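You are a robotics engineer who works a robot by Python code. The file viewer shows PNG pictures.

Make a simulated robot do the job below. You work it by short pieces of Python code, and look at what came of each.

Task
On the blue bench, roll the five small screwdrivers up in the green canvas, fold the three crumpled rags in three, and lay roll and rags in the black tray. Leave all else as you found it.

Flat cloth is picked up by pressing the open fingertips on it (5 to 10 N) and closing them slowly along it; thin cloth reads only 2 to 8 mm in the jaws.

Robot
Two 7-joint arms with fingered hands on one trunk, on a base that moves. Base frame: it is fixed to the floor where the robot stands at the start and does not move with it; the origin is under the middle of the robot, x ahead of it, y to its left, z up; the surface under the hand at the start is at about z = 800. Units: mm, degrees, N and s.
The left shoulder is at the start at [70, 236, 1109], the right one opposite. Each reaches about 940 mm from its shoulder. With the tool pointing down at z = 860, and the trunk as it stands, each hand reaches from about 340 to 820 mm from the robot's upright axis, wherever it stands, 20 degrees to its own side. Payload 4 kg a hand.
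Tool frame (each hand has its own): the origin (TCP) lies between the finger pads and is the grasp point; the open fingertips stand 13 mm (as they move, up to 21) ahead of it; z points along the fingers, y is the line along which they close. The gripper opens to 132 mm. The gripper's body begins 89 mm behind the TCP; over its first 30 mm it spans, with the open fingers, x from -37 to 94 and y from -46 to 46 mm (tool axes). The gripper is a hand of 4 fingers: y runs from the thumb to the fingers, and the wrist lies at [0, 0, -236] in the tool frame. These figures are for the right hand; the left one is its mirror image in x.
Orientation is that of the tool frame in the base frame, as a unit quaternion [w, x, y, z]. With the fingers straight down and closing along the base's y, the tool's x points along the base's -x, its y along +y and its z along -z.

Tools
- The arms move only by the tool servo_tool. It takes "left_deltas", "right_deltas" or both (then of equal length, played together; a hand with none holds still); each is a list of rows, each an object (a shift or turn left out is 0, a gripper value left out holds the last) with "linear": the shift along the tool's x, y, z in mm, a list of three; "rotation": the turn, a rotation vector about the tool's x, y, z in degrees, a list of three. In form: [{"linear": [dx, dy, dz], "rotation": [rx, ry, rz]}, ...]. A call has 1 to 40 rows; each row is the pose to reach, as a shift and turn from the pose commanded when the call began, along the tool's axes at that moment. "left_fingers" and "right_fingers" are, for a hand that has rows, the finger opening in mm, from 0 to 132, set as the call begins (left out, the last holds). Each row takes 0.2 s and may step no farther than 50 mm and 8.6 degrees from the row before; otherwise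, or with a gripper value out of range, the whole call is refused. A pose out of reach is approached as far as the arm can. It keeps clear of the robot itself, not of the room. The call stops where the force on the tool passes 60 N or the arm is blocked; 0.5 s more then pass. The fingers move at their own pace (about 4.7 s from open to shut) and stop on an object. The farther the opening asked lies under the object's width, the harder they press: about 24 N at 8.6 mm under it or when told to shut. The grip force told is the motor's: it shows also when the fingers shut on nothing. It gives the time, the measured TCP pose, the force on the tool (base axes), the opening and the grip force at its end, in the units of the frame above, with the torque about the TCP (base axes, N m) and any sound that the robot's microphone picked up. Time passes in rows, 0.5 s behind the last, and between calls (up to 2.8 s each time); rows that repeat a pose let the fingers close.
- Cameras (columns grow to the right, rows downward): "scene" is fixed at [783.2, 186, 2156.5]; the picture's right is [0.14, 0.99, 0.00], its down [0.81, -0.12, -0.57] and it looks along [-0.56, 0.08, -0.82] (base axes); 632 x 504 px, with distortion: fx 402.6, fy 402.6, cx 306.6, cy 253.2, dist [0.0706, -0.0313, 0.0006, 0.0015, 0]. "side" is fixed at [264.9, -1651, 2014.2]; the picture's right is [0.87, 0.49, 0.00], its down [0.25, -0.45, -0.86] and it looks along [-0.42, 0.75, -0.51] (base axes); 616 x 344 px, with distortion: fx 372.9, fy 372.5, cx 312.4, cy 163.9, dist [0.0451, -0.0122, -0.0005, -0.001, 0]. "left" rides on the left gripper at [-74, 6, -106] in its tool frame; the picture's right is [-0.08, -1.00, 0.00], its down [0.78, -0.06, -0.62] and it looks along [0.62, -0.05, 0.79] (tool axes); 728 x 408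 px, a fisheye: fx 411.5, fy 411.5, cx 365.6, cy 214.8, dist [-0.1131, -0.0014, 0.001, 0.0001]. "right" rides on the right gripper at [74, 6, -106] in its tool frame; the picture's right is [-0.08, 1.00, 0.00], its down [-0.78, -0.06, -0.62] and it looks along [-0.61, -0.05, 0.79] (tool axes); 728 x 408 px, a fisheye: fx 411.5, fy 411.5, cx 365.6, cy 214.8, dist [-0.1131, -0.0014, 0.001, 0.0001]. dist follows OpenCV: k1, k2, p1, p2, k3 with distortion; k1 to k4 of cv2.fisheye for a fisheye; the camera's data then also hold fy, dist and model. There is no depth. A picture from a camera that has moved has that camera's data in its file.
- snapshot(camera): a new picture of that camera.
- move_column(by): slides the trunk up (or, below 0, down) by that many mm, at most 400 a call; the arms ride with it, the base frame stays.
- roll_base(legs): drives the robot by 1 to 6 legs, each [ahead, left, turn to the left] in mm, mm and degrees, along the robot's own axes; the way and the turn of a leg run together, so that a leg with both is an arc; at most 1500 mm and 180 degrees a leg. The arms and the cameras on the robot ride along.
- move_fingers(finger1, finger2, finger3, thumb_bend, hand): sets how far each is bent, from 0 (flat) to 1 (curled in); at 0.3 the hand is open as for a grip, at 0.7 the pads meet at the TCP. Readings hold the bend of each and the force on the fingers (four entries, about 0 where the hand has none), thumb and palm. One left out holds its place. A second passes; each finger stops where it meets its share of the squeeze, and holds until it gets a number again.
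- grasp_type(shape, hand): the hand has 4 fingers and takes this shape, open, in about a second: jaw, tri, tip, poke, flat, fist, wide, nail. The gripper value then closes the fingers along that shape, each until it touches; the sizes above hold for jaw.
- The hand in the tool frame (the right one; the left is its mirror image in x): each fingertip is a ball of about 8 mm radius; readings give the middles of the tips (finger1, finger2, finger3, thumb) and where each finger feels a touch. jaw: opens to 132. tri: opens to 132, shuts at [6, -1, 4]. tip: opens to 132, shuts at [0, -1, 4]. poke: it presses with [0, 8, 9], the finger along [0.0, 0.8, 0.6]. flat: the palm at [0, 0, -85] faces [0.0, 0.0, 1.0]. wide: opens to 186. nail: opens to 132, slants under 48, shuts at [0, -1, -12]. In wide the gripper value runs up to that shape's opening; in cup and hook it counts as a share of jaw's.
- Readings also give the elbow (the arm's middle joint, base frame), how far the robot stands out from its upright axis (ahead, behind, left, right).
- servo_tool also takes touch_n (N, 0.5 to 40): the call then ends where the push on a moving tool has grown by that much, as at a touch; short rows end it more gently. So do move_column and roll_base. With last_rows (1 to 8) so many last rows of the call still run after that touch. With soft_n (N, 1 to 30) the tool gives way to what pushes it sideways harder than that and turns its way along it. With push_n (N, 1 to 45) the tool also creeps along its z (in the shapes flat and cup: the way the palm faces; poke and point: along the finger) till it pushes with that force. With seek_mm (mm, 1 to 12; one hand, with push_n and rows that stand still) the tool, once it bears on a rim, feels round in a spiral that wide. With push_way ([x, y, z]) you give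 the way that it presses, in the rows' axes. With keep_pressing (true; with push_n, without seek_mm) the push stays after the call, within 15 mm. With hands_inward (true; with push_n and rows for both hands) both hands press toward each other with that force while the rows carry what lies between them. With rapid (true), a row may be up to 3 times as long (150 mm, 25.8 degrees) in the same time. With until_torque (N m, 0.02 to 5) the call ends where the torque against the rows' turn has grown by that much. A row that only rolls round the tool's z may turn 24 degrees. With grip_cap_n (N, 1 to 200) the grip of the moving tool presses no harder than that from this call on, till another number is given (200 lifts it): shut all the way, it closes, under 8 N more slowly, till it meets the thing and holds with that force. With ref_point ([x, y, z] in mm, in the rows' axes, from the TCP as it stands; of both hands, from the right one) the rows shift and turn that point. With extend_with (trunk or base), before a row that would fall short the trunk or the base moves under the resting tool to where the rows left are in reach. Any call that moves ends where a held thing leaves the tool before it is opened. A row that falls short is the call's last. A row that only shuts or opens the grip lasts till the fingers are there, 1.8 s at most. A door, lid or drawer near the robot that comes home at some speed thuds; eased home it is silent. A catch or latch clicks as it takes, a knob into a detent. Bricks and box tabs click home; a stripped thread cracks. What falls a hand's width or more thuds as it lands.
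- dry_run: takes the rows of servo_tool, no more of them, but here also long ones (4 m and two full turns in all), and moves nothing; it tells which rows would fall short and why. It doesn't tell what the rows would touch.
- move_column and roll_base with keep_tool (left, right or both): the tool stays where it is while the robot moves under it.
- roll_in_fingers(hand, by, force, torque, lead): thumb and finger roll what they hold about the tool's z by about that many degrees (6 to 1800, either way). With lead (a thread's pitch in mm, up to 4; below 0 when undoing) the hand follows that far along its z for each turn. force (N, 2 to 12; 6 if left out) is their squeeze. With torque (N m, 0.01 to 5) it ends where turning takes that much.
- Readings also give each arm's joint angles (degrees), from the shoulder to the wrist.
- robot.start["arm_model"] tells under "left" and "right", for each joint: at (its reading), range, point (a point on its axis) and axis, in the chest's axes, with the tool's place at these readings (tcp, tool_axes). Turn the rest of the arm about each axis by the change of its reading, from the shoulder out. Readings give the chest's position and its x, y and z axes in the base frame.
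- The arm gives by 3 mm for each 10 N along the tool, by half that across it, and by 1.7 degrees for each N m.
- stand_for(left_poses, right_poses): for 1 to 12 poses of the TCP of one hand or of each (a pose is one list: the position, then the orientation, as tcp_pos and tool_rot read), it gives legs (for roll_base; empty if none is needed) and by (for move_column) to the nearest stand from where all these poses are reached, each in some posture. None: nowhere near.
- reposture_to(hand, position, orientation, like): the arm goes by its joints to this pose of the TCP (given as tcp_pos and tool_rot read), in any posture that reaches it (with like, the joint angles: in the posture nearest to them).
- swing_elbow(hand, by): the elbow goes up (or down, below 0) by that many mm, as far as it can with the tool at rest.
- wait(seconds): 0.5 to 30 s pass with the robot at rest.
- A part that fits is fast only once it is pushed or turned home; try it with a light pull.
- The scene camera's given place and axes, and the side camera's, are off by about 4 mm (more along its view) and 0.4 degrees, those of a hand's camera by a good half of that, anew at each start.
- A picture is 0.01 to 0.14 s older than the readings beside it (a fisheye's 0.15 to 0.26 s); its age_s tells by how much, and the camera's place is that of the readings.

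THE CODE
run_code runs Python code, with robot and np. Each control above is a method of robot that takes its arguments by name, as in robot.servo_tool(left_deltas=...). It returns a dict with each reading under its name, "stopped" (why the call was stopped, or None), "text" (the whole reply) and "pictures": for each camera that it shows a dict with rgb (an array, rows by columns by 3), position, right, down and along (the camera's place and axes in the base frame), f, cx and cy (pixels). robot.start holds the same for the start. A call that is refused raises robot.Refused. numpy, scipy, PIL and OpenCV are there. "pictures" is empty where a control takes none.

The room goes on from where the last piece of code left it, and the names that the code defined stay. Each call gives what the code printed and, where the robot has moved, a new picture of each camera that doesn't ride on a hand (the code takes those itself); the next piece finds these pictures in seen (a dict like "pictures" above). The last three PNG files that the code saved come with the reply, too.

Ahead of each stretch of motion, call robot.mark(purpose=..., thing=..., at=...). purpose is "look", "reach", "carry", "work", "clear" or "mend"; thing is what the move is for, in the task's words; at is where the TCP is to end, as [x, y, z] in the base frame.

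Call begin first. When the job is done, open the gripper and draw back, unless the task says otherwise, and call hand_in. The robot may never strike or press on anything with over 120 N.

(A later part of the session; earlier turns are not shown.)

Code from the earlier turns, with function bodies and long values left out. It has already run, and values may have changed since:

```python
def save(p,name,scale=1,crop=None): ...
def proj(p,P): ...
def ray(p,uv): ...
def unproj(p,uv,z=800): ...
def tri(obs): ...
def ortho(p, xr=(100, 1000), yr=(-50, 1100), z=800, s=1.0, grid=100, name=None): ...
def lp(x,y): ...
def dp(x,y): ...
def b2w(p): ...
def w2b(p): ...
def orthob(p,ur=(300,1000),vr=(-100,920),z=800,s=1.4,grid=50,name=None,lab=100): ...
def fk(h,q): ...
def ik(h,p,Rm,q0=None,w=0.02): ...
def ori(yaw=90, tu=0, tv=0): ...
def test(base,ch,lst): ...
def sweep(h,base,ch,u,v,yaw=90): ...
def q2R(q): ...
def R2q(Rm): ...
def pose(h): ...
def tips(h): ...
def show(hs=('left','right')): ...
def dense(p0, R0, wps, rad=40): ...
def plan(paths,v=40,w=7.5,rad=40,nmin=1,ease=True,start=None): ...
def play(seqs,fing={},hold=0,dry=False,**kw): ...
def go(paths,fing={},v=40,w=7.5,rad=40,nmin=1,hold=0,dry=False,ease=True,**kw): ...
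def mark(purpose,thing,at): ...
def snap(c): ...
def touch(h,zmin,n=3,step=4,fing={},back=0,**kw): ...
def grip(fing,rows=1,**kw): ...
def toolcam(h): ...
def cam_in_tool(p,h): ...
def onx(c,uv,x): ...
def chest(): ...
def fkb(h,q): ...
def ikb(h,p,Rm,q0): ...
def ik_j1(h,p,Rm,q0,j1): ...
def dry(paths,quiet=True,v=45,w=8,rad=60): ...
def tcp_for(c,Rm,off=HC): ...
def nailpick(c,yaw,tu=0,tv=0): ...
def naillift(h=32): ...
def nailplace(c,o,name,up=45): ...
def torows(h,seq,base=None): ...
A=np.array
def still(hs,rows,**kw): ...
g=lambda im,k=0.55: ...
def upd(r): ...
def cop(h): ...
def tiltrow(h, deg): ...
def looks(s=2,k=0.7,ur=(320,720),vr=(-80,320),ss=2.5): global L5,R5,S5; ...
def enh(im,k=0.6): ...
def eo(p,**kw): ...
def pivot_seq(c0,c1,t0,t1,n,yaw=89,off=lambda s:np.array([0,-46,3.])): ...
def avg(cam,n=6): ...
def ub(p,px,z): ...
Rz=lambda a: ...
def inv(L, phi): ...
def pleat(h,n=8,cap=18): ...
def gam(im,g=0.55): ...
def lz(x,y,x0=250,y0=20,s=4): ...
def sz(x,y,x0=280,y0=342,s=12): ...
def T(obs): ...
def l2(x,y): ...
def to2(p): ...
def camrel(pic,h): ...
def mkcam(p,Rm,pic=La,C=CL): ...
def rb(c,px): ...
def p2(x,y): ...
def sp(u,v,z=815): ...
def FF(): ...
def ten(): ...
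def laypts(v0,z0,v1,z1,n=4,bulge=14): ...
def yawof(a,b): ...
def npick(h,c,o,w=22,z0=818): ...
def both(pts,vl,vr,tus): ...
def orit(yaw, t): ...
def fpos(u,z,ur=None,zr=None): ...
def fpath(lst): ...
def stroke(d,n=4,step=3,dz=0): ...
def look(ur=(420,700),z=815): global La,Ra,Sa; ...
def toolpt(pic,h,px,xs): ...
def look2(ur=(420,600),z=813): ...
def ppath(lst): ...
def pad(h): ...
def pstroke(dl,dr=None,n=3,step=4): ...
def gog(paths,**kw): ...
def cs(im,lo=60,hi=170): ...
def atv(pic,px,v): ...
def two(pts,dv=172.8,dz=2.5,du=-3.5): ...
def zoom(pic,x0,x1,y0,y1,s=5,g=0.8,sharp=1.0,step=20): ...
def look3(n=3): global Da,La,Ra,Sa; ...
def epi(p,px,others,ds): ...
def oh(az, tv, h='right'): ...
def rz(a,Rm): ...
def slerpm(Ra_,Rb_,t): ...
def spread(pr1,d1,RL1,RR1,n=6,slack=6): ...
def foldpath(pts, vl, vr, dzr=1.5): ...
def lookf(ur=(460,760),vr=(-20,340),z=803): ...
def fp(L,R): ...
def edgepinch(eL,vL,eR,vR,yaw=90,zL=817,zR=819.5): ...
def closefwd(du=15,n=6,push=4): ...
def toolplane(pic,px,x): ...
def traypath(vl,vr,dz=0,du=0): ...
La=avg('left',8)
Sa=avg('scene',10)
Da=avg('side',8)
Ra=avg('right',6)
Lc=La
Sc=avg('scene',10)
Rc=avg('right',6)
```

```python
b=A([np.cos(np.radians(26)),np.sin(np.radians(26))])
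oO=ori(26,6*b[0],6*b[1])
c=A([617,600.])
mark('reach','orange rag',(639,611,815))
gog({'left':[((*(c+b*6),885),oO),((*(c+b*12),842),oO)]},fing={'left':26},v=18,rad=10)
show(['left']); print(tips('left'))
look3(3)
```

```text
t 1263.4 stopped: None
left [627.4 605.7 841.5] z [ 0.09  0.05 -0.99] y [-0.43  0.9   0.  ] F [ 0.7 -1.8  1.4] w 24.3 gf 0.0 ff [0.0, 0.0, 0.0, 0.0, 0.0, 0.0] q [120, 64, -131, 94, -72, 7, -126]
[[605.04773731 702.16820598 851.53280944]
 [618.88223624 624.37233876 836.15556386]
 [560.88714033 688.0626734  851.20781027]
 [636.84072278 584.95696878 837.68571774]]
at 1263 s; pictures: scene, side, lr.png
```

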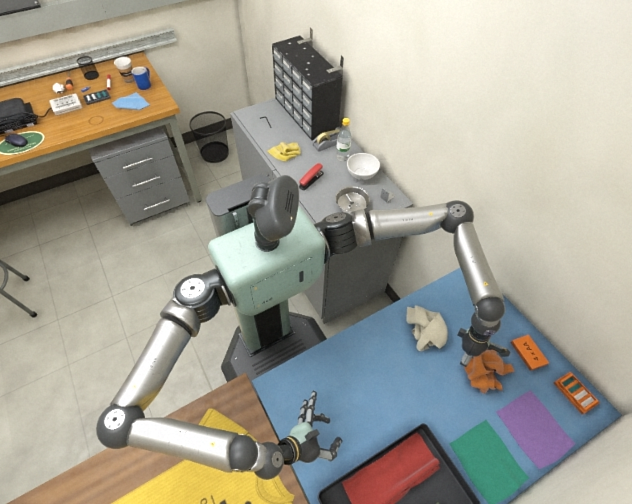

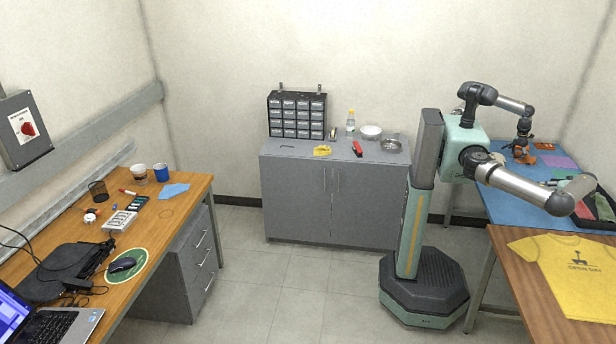

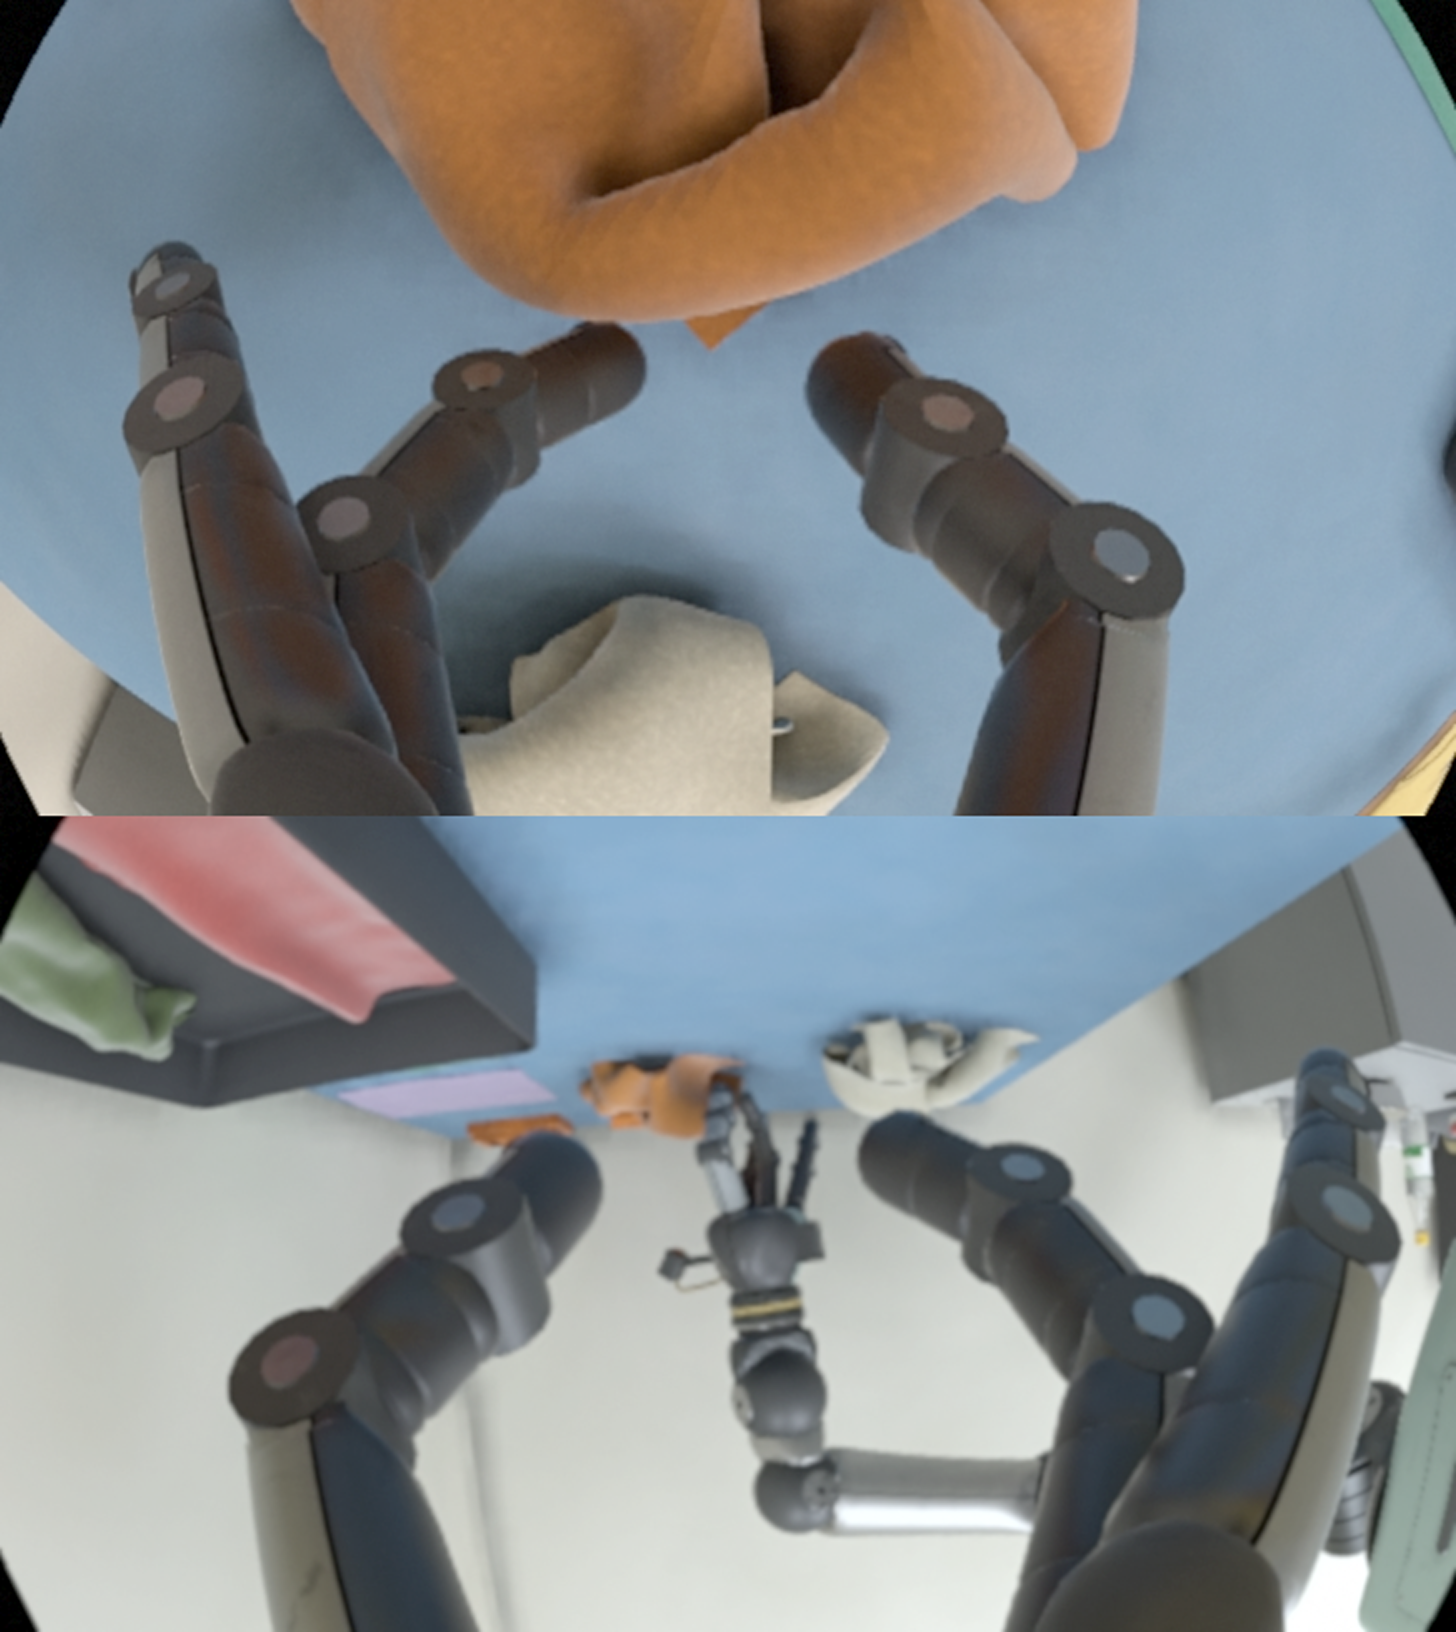

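```python
print(ub(La,(356,174),805),ub(La,(343,160),805),ub(La,(385,151),805))
c=ub(La,(356,174),805)[:2]
oO=ori(26,16*b[0],16*b[1])
gog({'left':[((*(c+b*22),826),oO),((*(c+b*24),817),oO)]},v=6,rad=4)
pleat('left',n=6,cap=24)
print(tips('left'))
look3(2)
```

```text
[615.2 602.5 805. ] [618.  610.1 805. ] [629.8 597.7 805. ]
cop [-17.  46.] F [1.0, -1.9, 4.6]
t 1269.2 stopped: None
left [637.1 612.9 815.4] z [ 0.25  0.12 -0.96] y [-0.43  0.9   0.  ] F [ 0.5 -2.2  3.1] w 0.0 gf 20.1 ff [0.0, 0.8, 0.0, 0.0, 0.0, 0.0] q [111, 70, -123, 101, -67, -9, -126]
[[621.13075695 699.65460104 822.08696972]
 [636.84875431 618.28669167 809.14294085]
 [580.95888506 680.42810915 809.41997647]
 [641.23699485 607.18306259 812.51232748]]
at 1270 s; pictures: scene, side, lr.png
```

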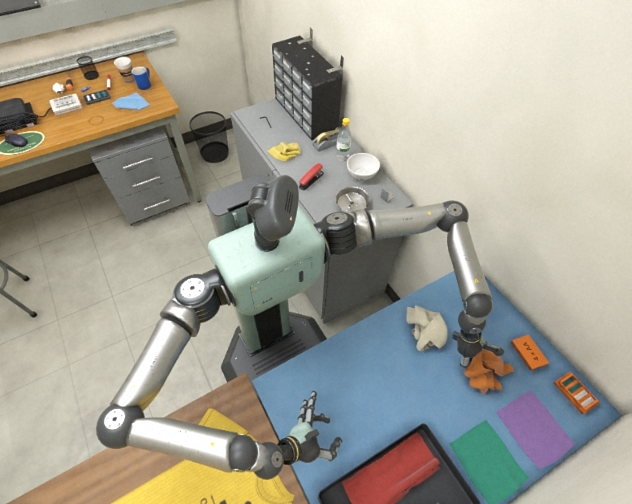

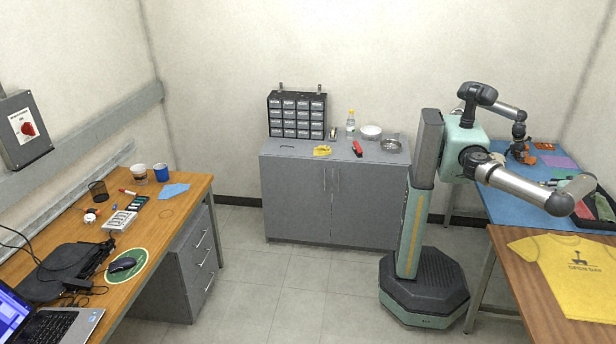

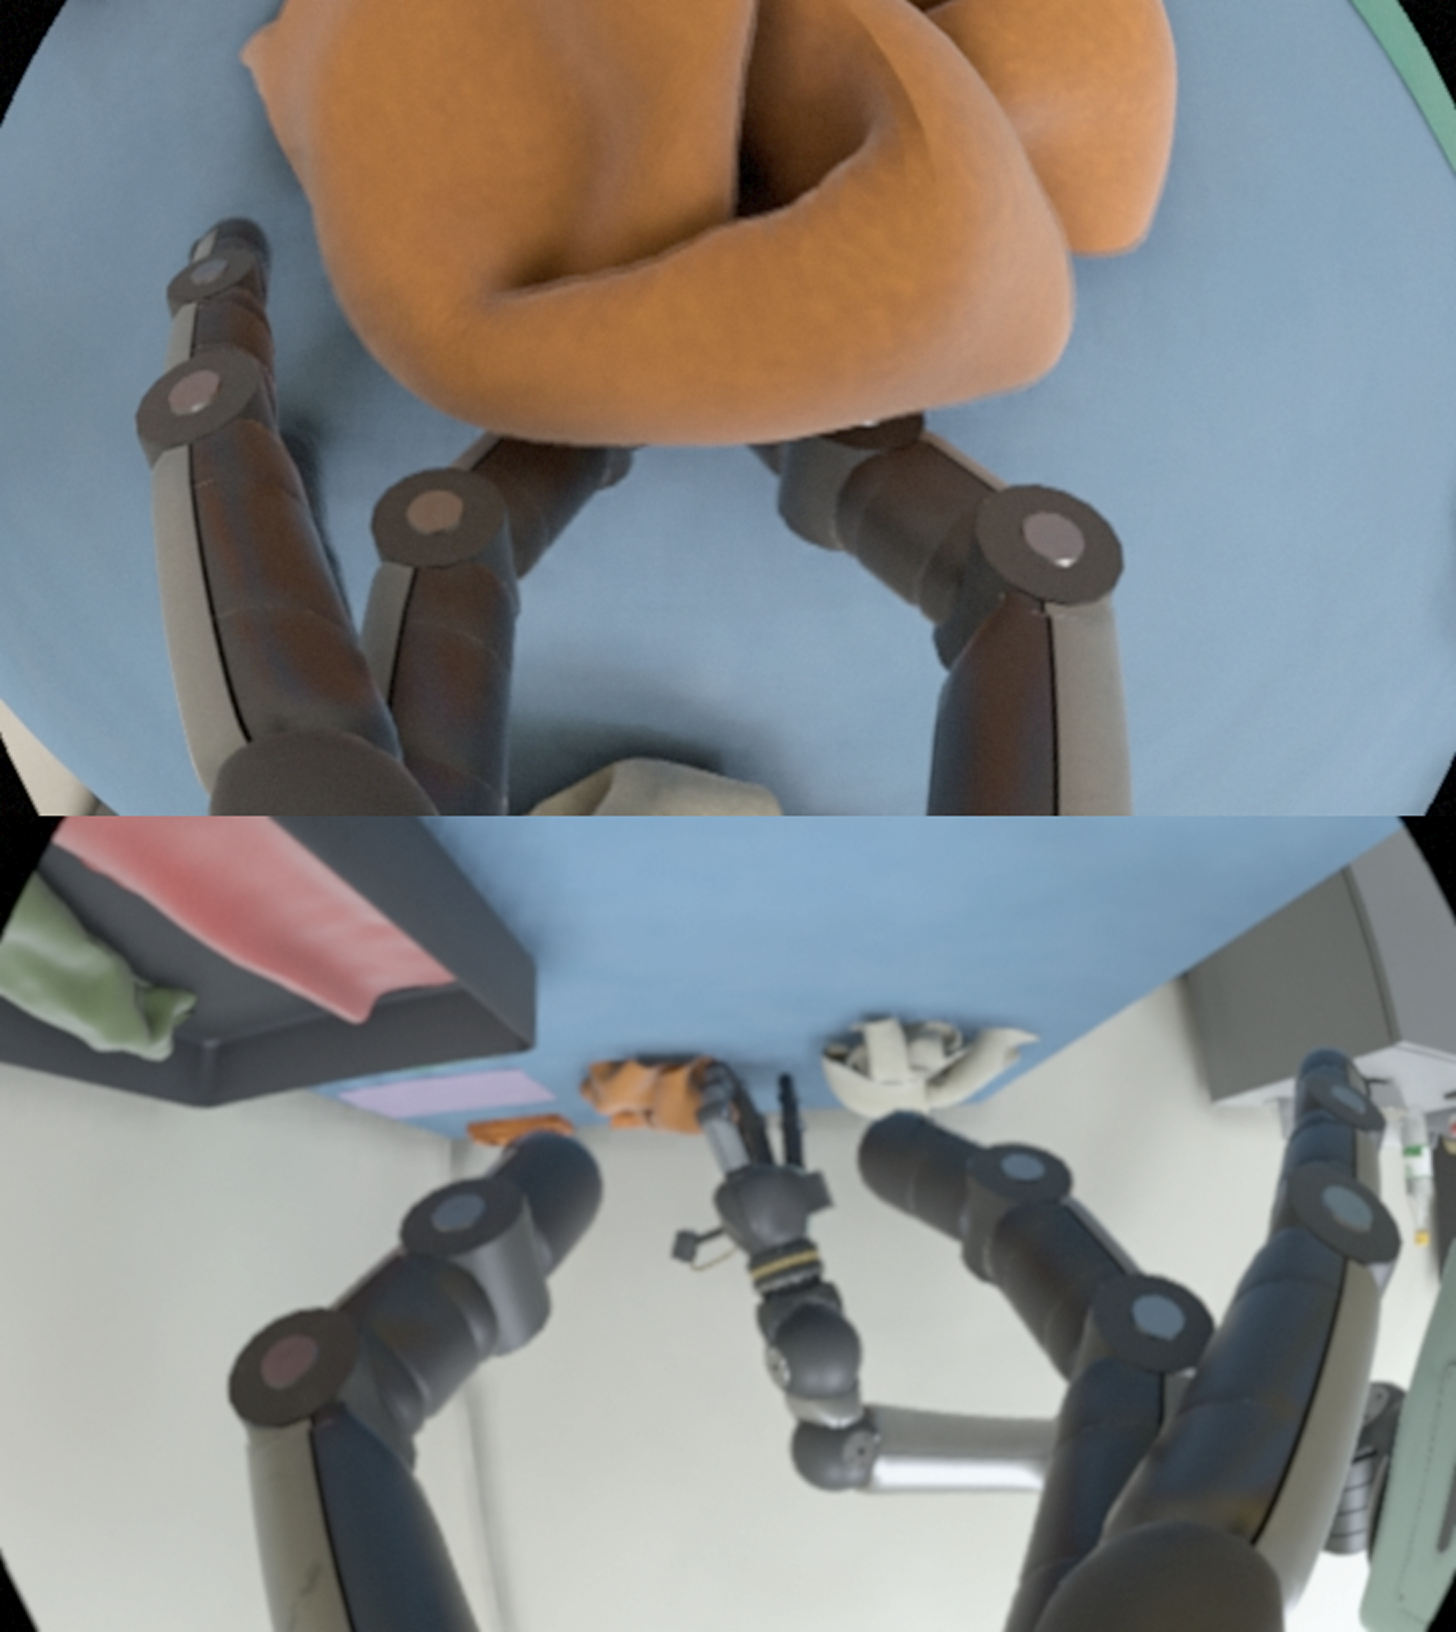

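```python
mark('carry','orange rag',(630,270,1170))
gog({'left':[((632,610,826),oO),((618,592,870),ori(34,12,0)),((620,575,915),ori(45,8,-4))]},v=16,rad=10)
show(['left'])
look3(2)
```

```text
t 1272.6 stopped: None
left [620.7 576.  914.3] z [ 0.13 -0.08 -0.99] y [-0.7   0.7  -0.15] F [ 0.6 -1.1  0.4] w 0.0 gf 10.6 ff [0.0, 0.0, 0.0, 0.1, 0.0, 0.1] q [124, 68, -121, 98, -81, 12, -107]
at 1273 s; pictures: scene, side, lr.png
```

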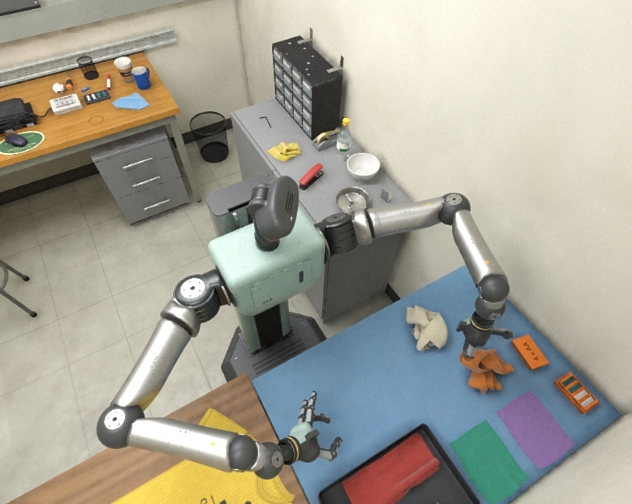

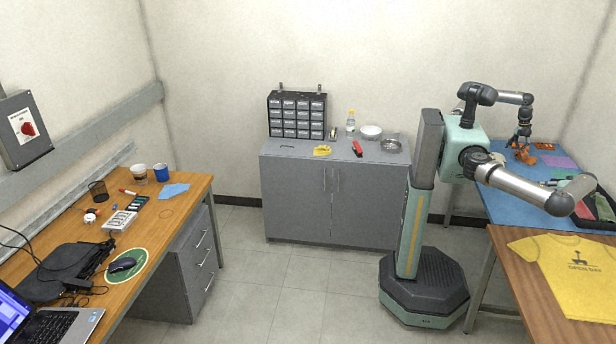

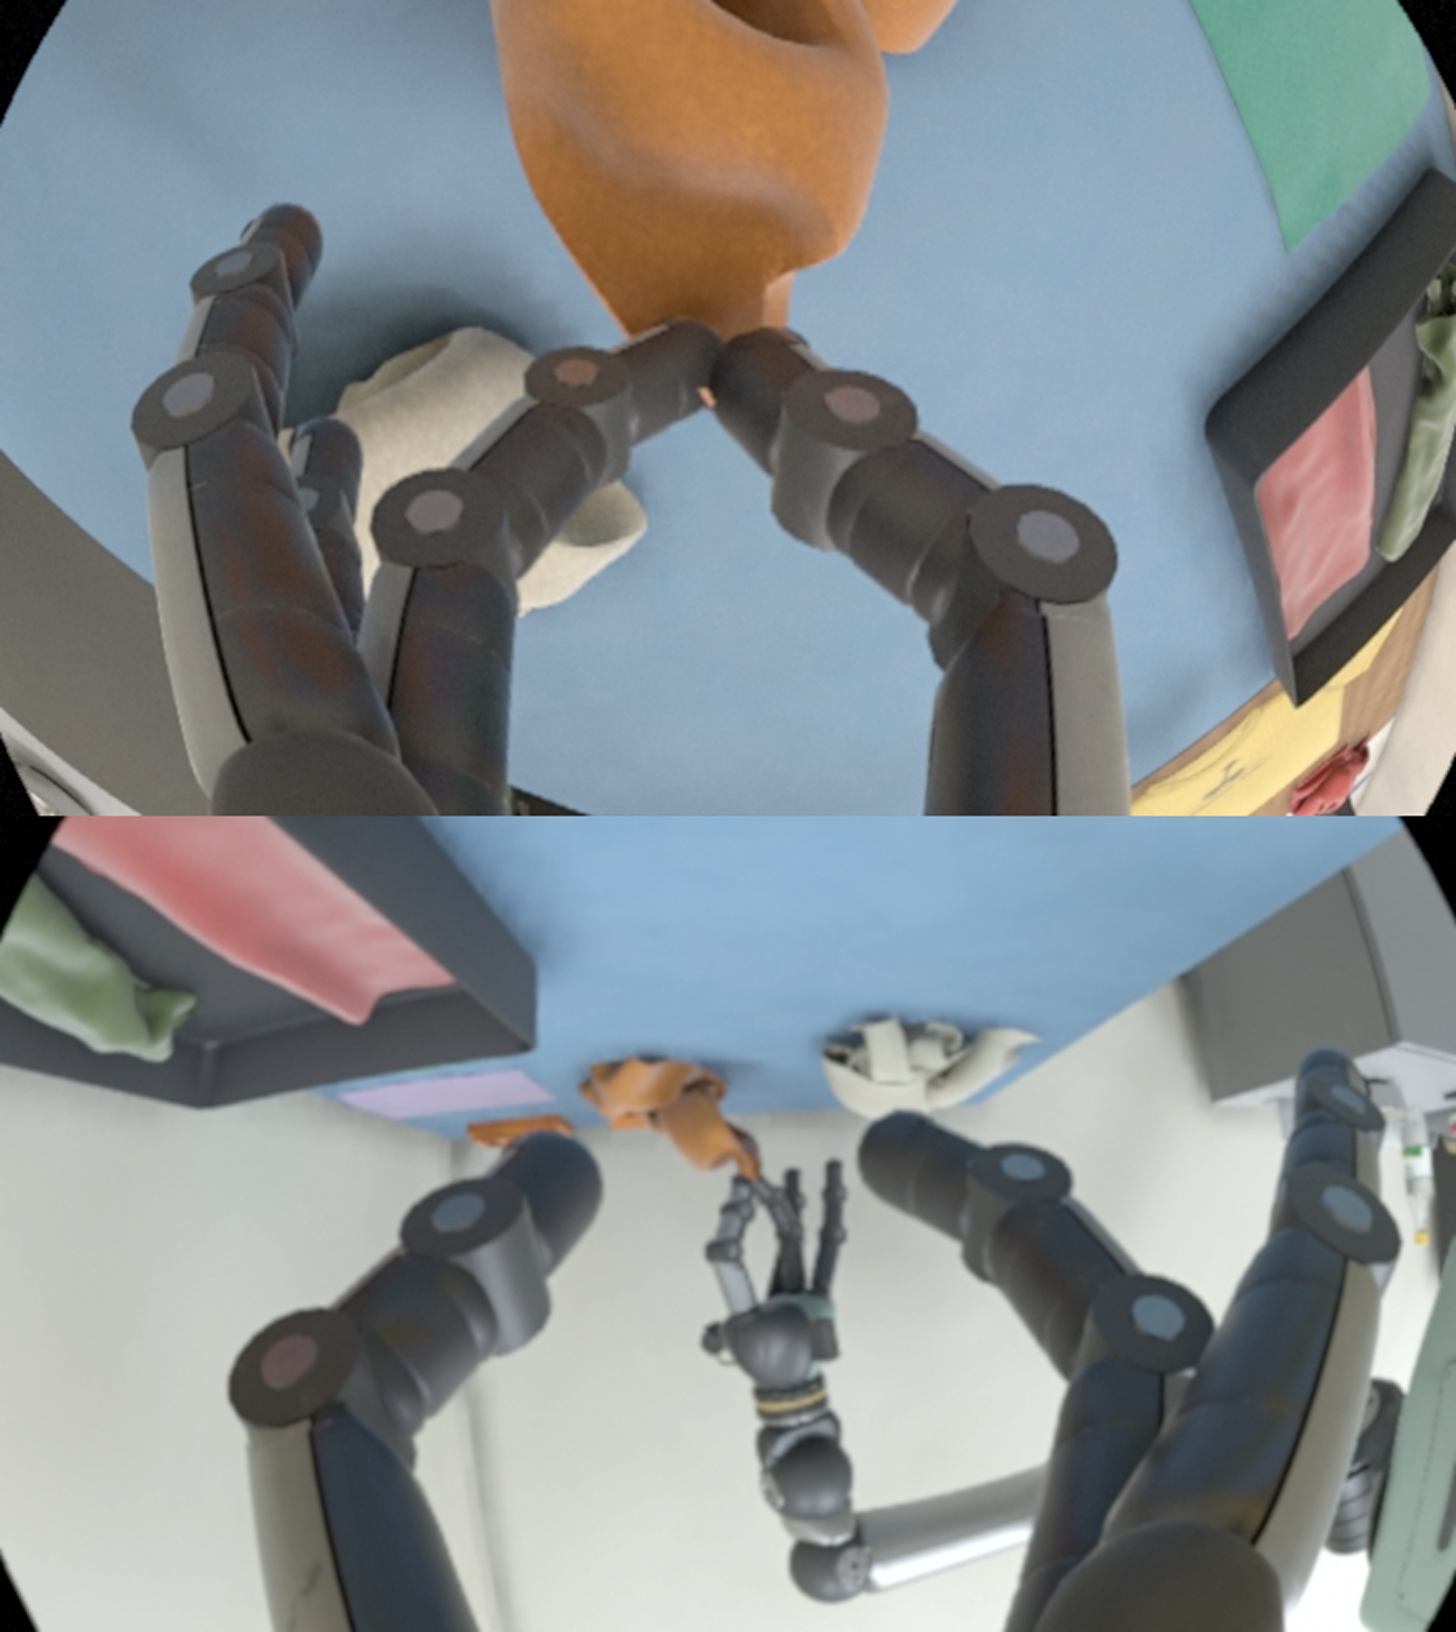

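```python
gog({'left':[((635,555,1050),ori(60,8,-12)),((635,440,1190),ori(80,8,-24)),((630,280,1225),ori(90,8,-30))]},v=26,rad=60,hold=3)
show(['left'])
look3(3)
save(zoom(Da,490,616,60,230,s=7,g=0.8),'a.png')
```

```text
t 1277.7 stopped: None
left [ 628.4  278.5 1224.1] z [ 0.14 -0.49 -0.86] y [-0.99 -0.07 -0.13] F [ 0.7  0.2 -1.5] w 0.0 gf 11.2 ff [0.0, 0.1, 0.0, 0.0, 0.0, 0.0] q [146, 41, -112, 91, -71, 53, -24]
at 1279 s; pictures: scene, side, lr.png, a.png
```

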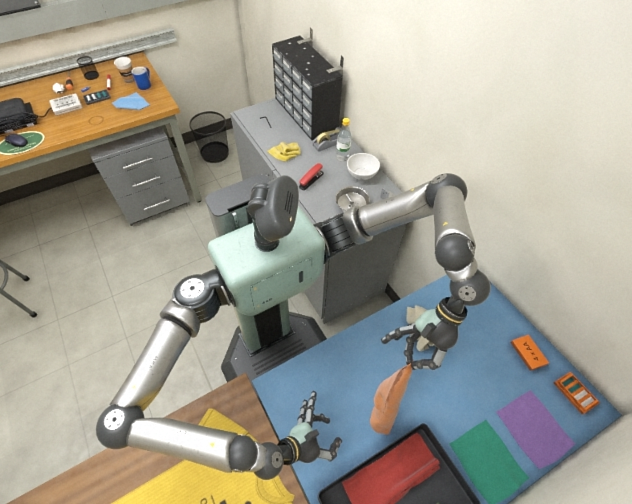

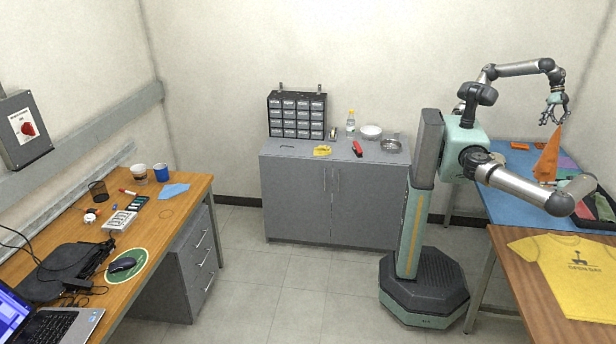

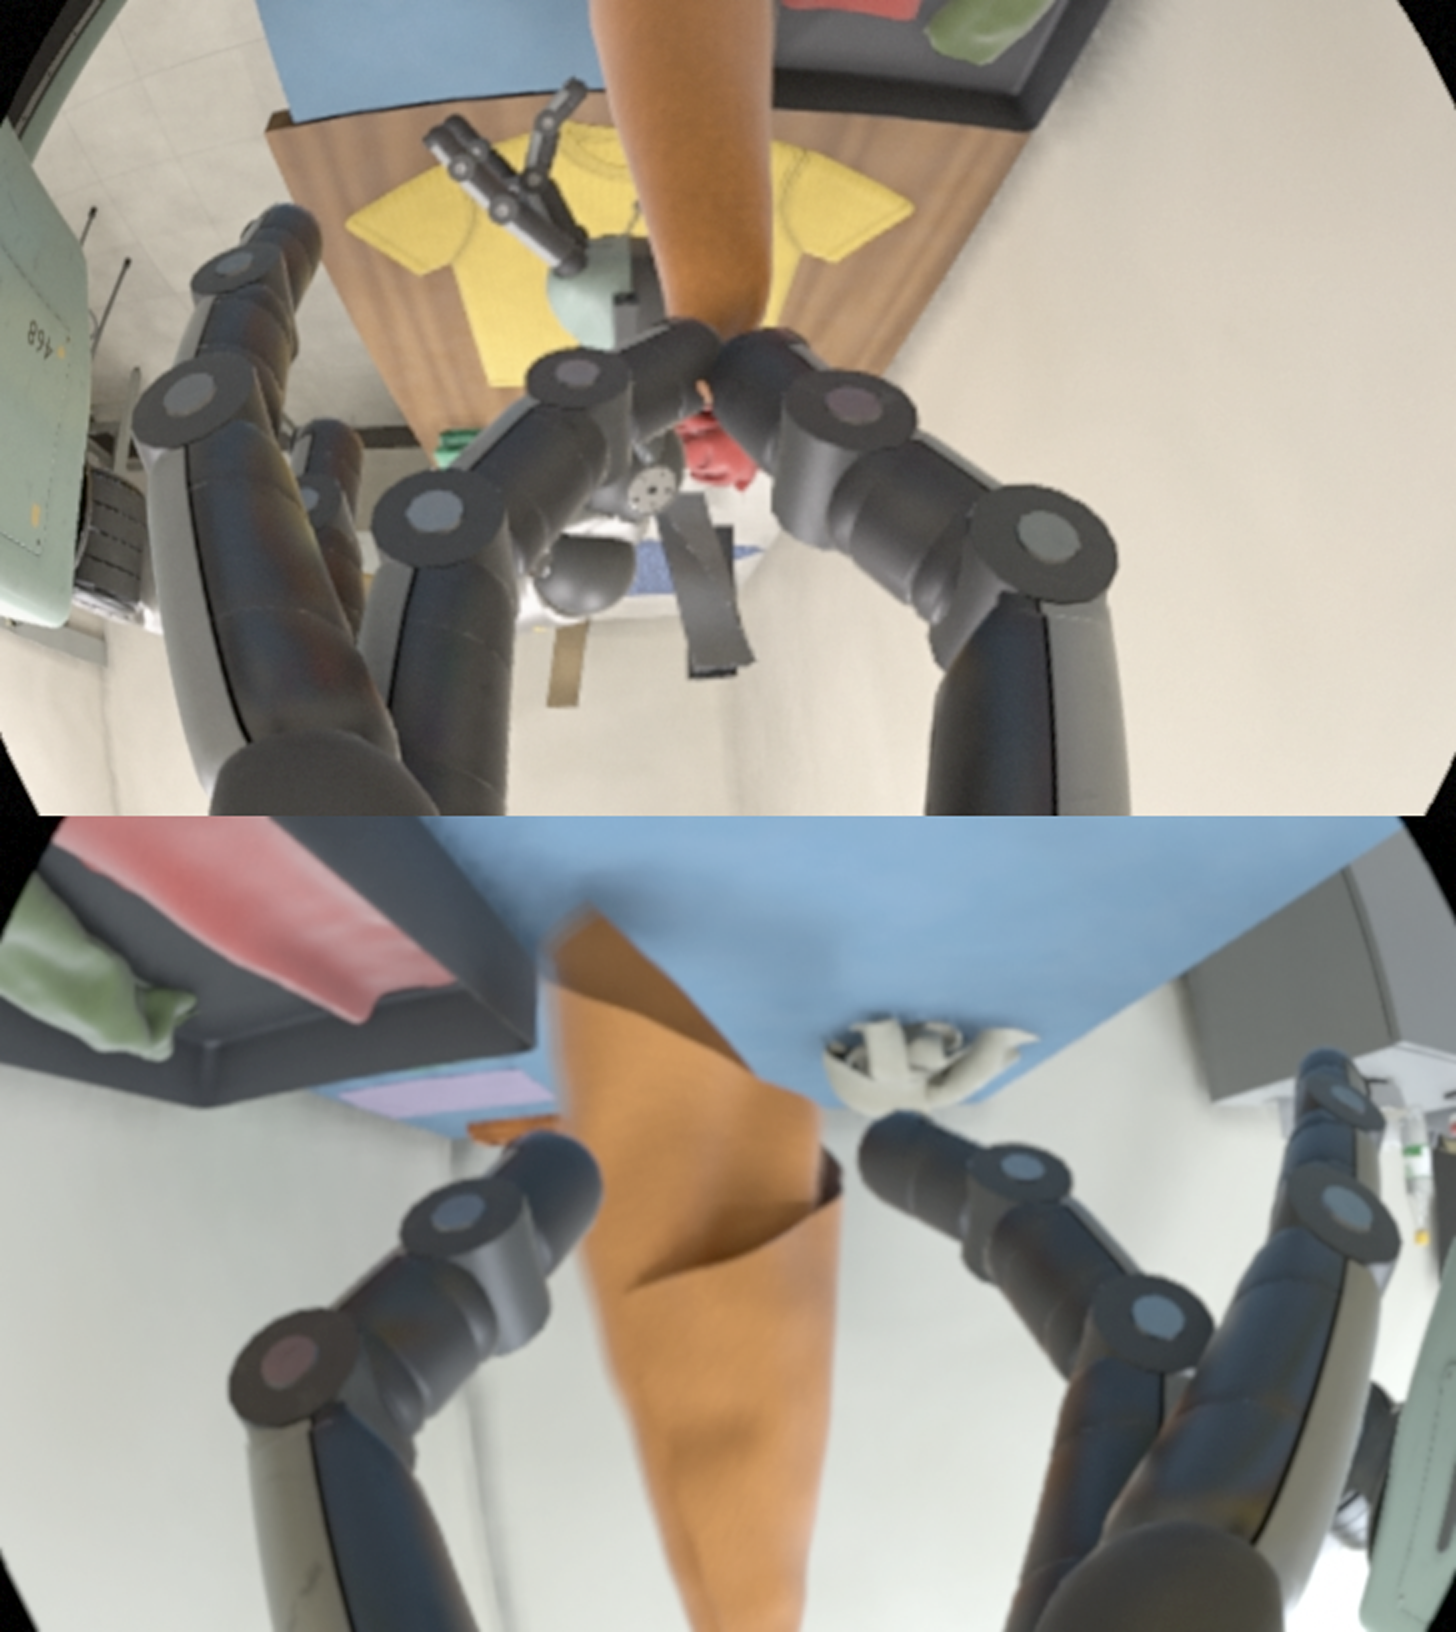

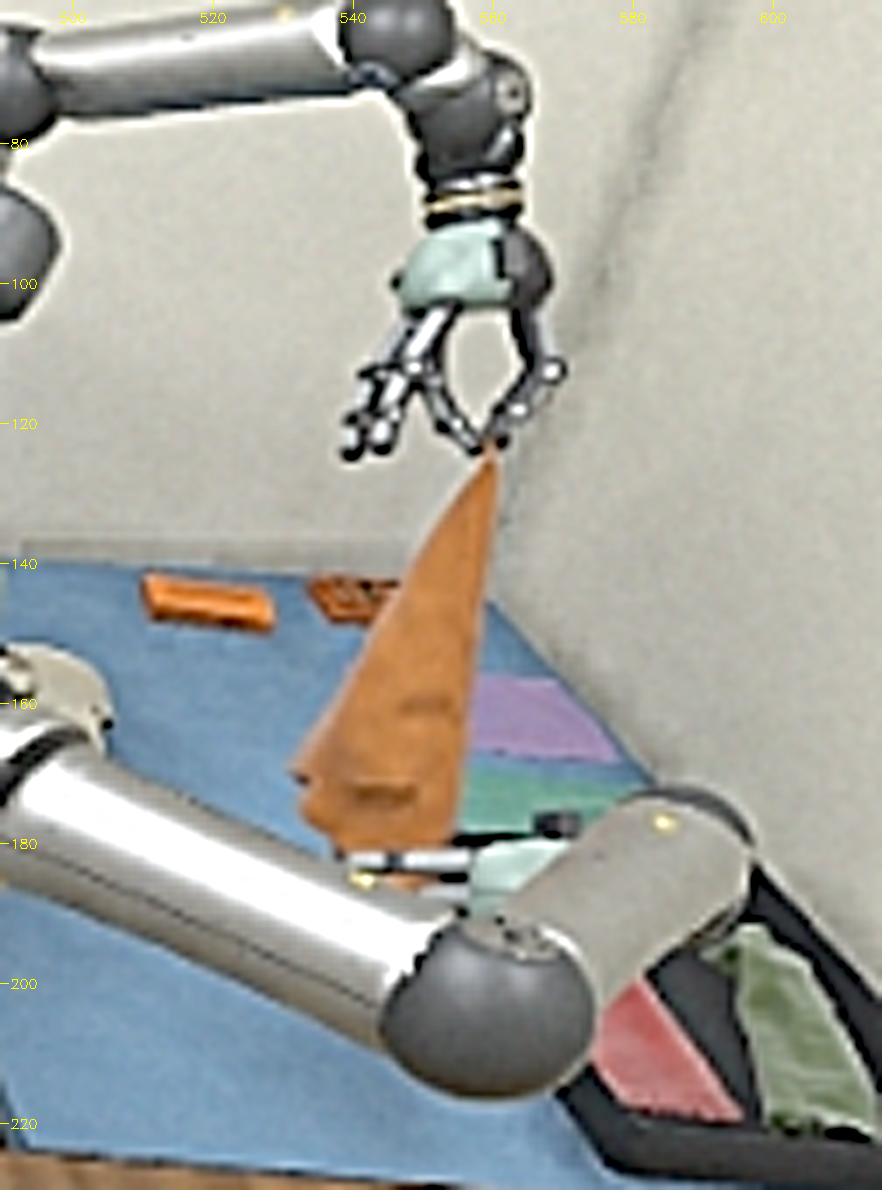

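```python
robot.wait(seconds=1.5)
look3(4)
save(zoom(Ra,250,450,30,408,s=3,g=0.8,sharp=1.5),'a.png')
save(np.hstack([zoom(Da,520,580,115,195,s=10,g=0.8,step=10),zoom(Sa,360,420,360,440,s=10,g=0.8,step=10)]),'b.png')
epi(Ra,(313,238),[Da,Sa],[240,260,280,300,320])
```

```text
240 [657. 178. 968.] [[557.0, 174.2], [372.6, 420.0]]
260 [660. 197. 969.] [[556.2, 172.1], [379.2, 417.5]]
280 [664. 217. 970.] [[555.5, 170.0], [385.9, 414.9]]
300 [668. 237. 970.] [[554.8, 168.0], [392.5, 412.4]]
320 [671. 256. 971.] [[554.1, 166.0], [399.0, 409.9]]
at 1284 s; pictures: scene, side, lr.png, a.png, b.png
```

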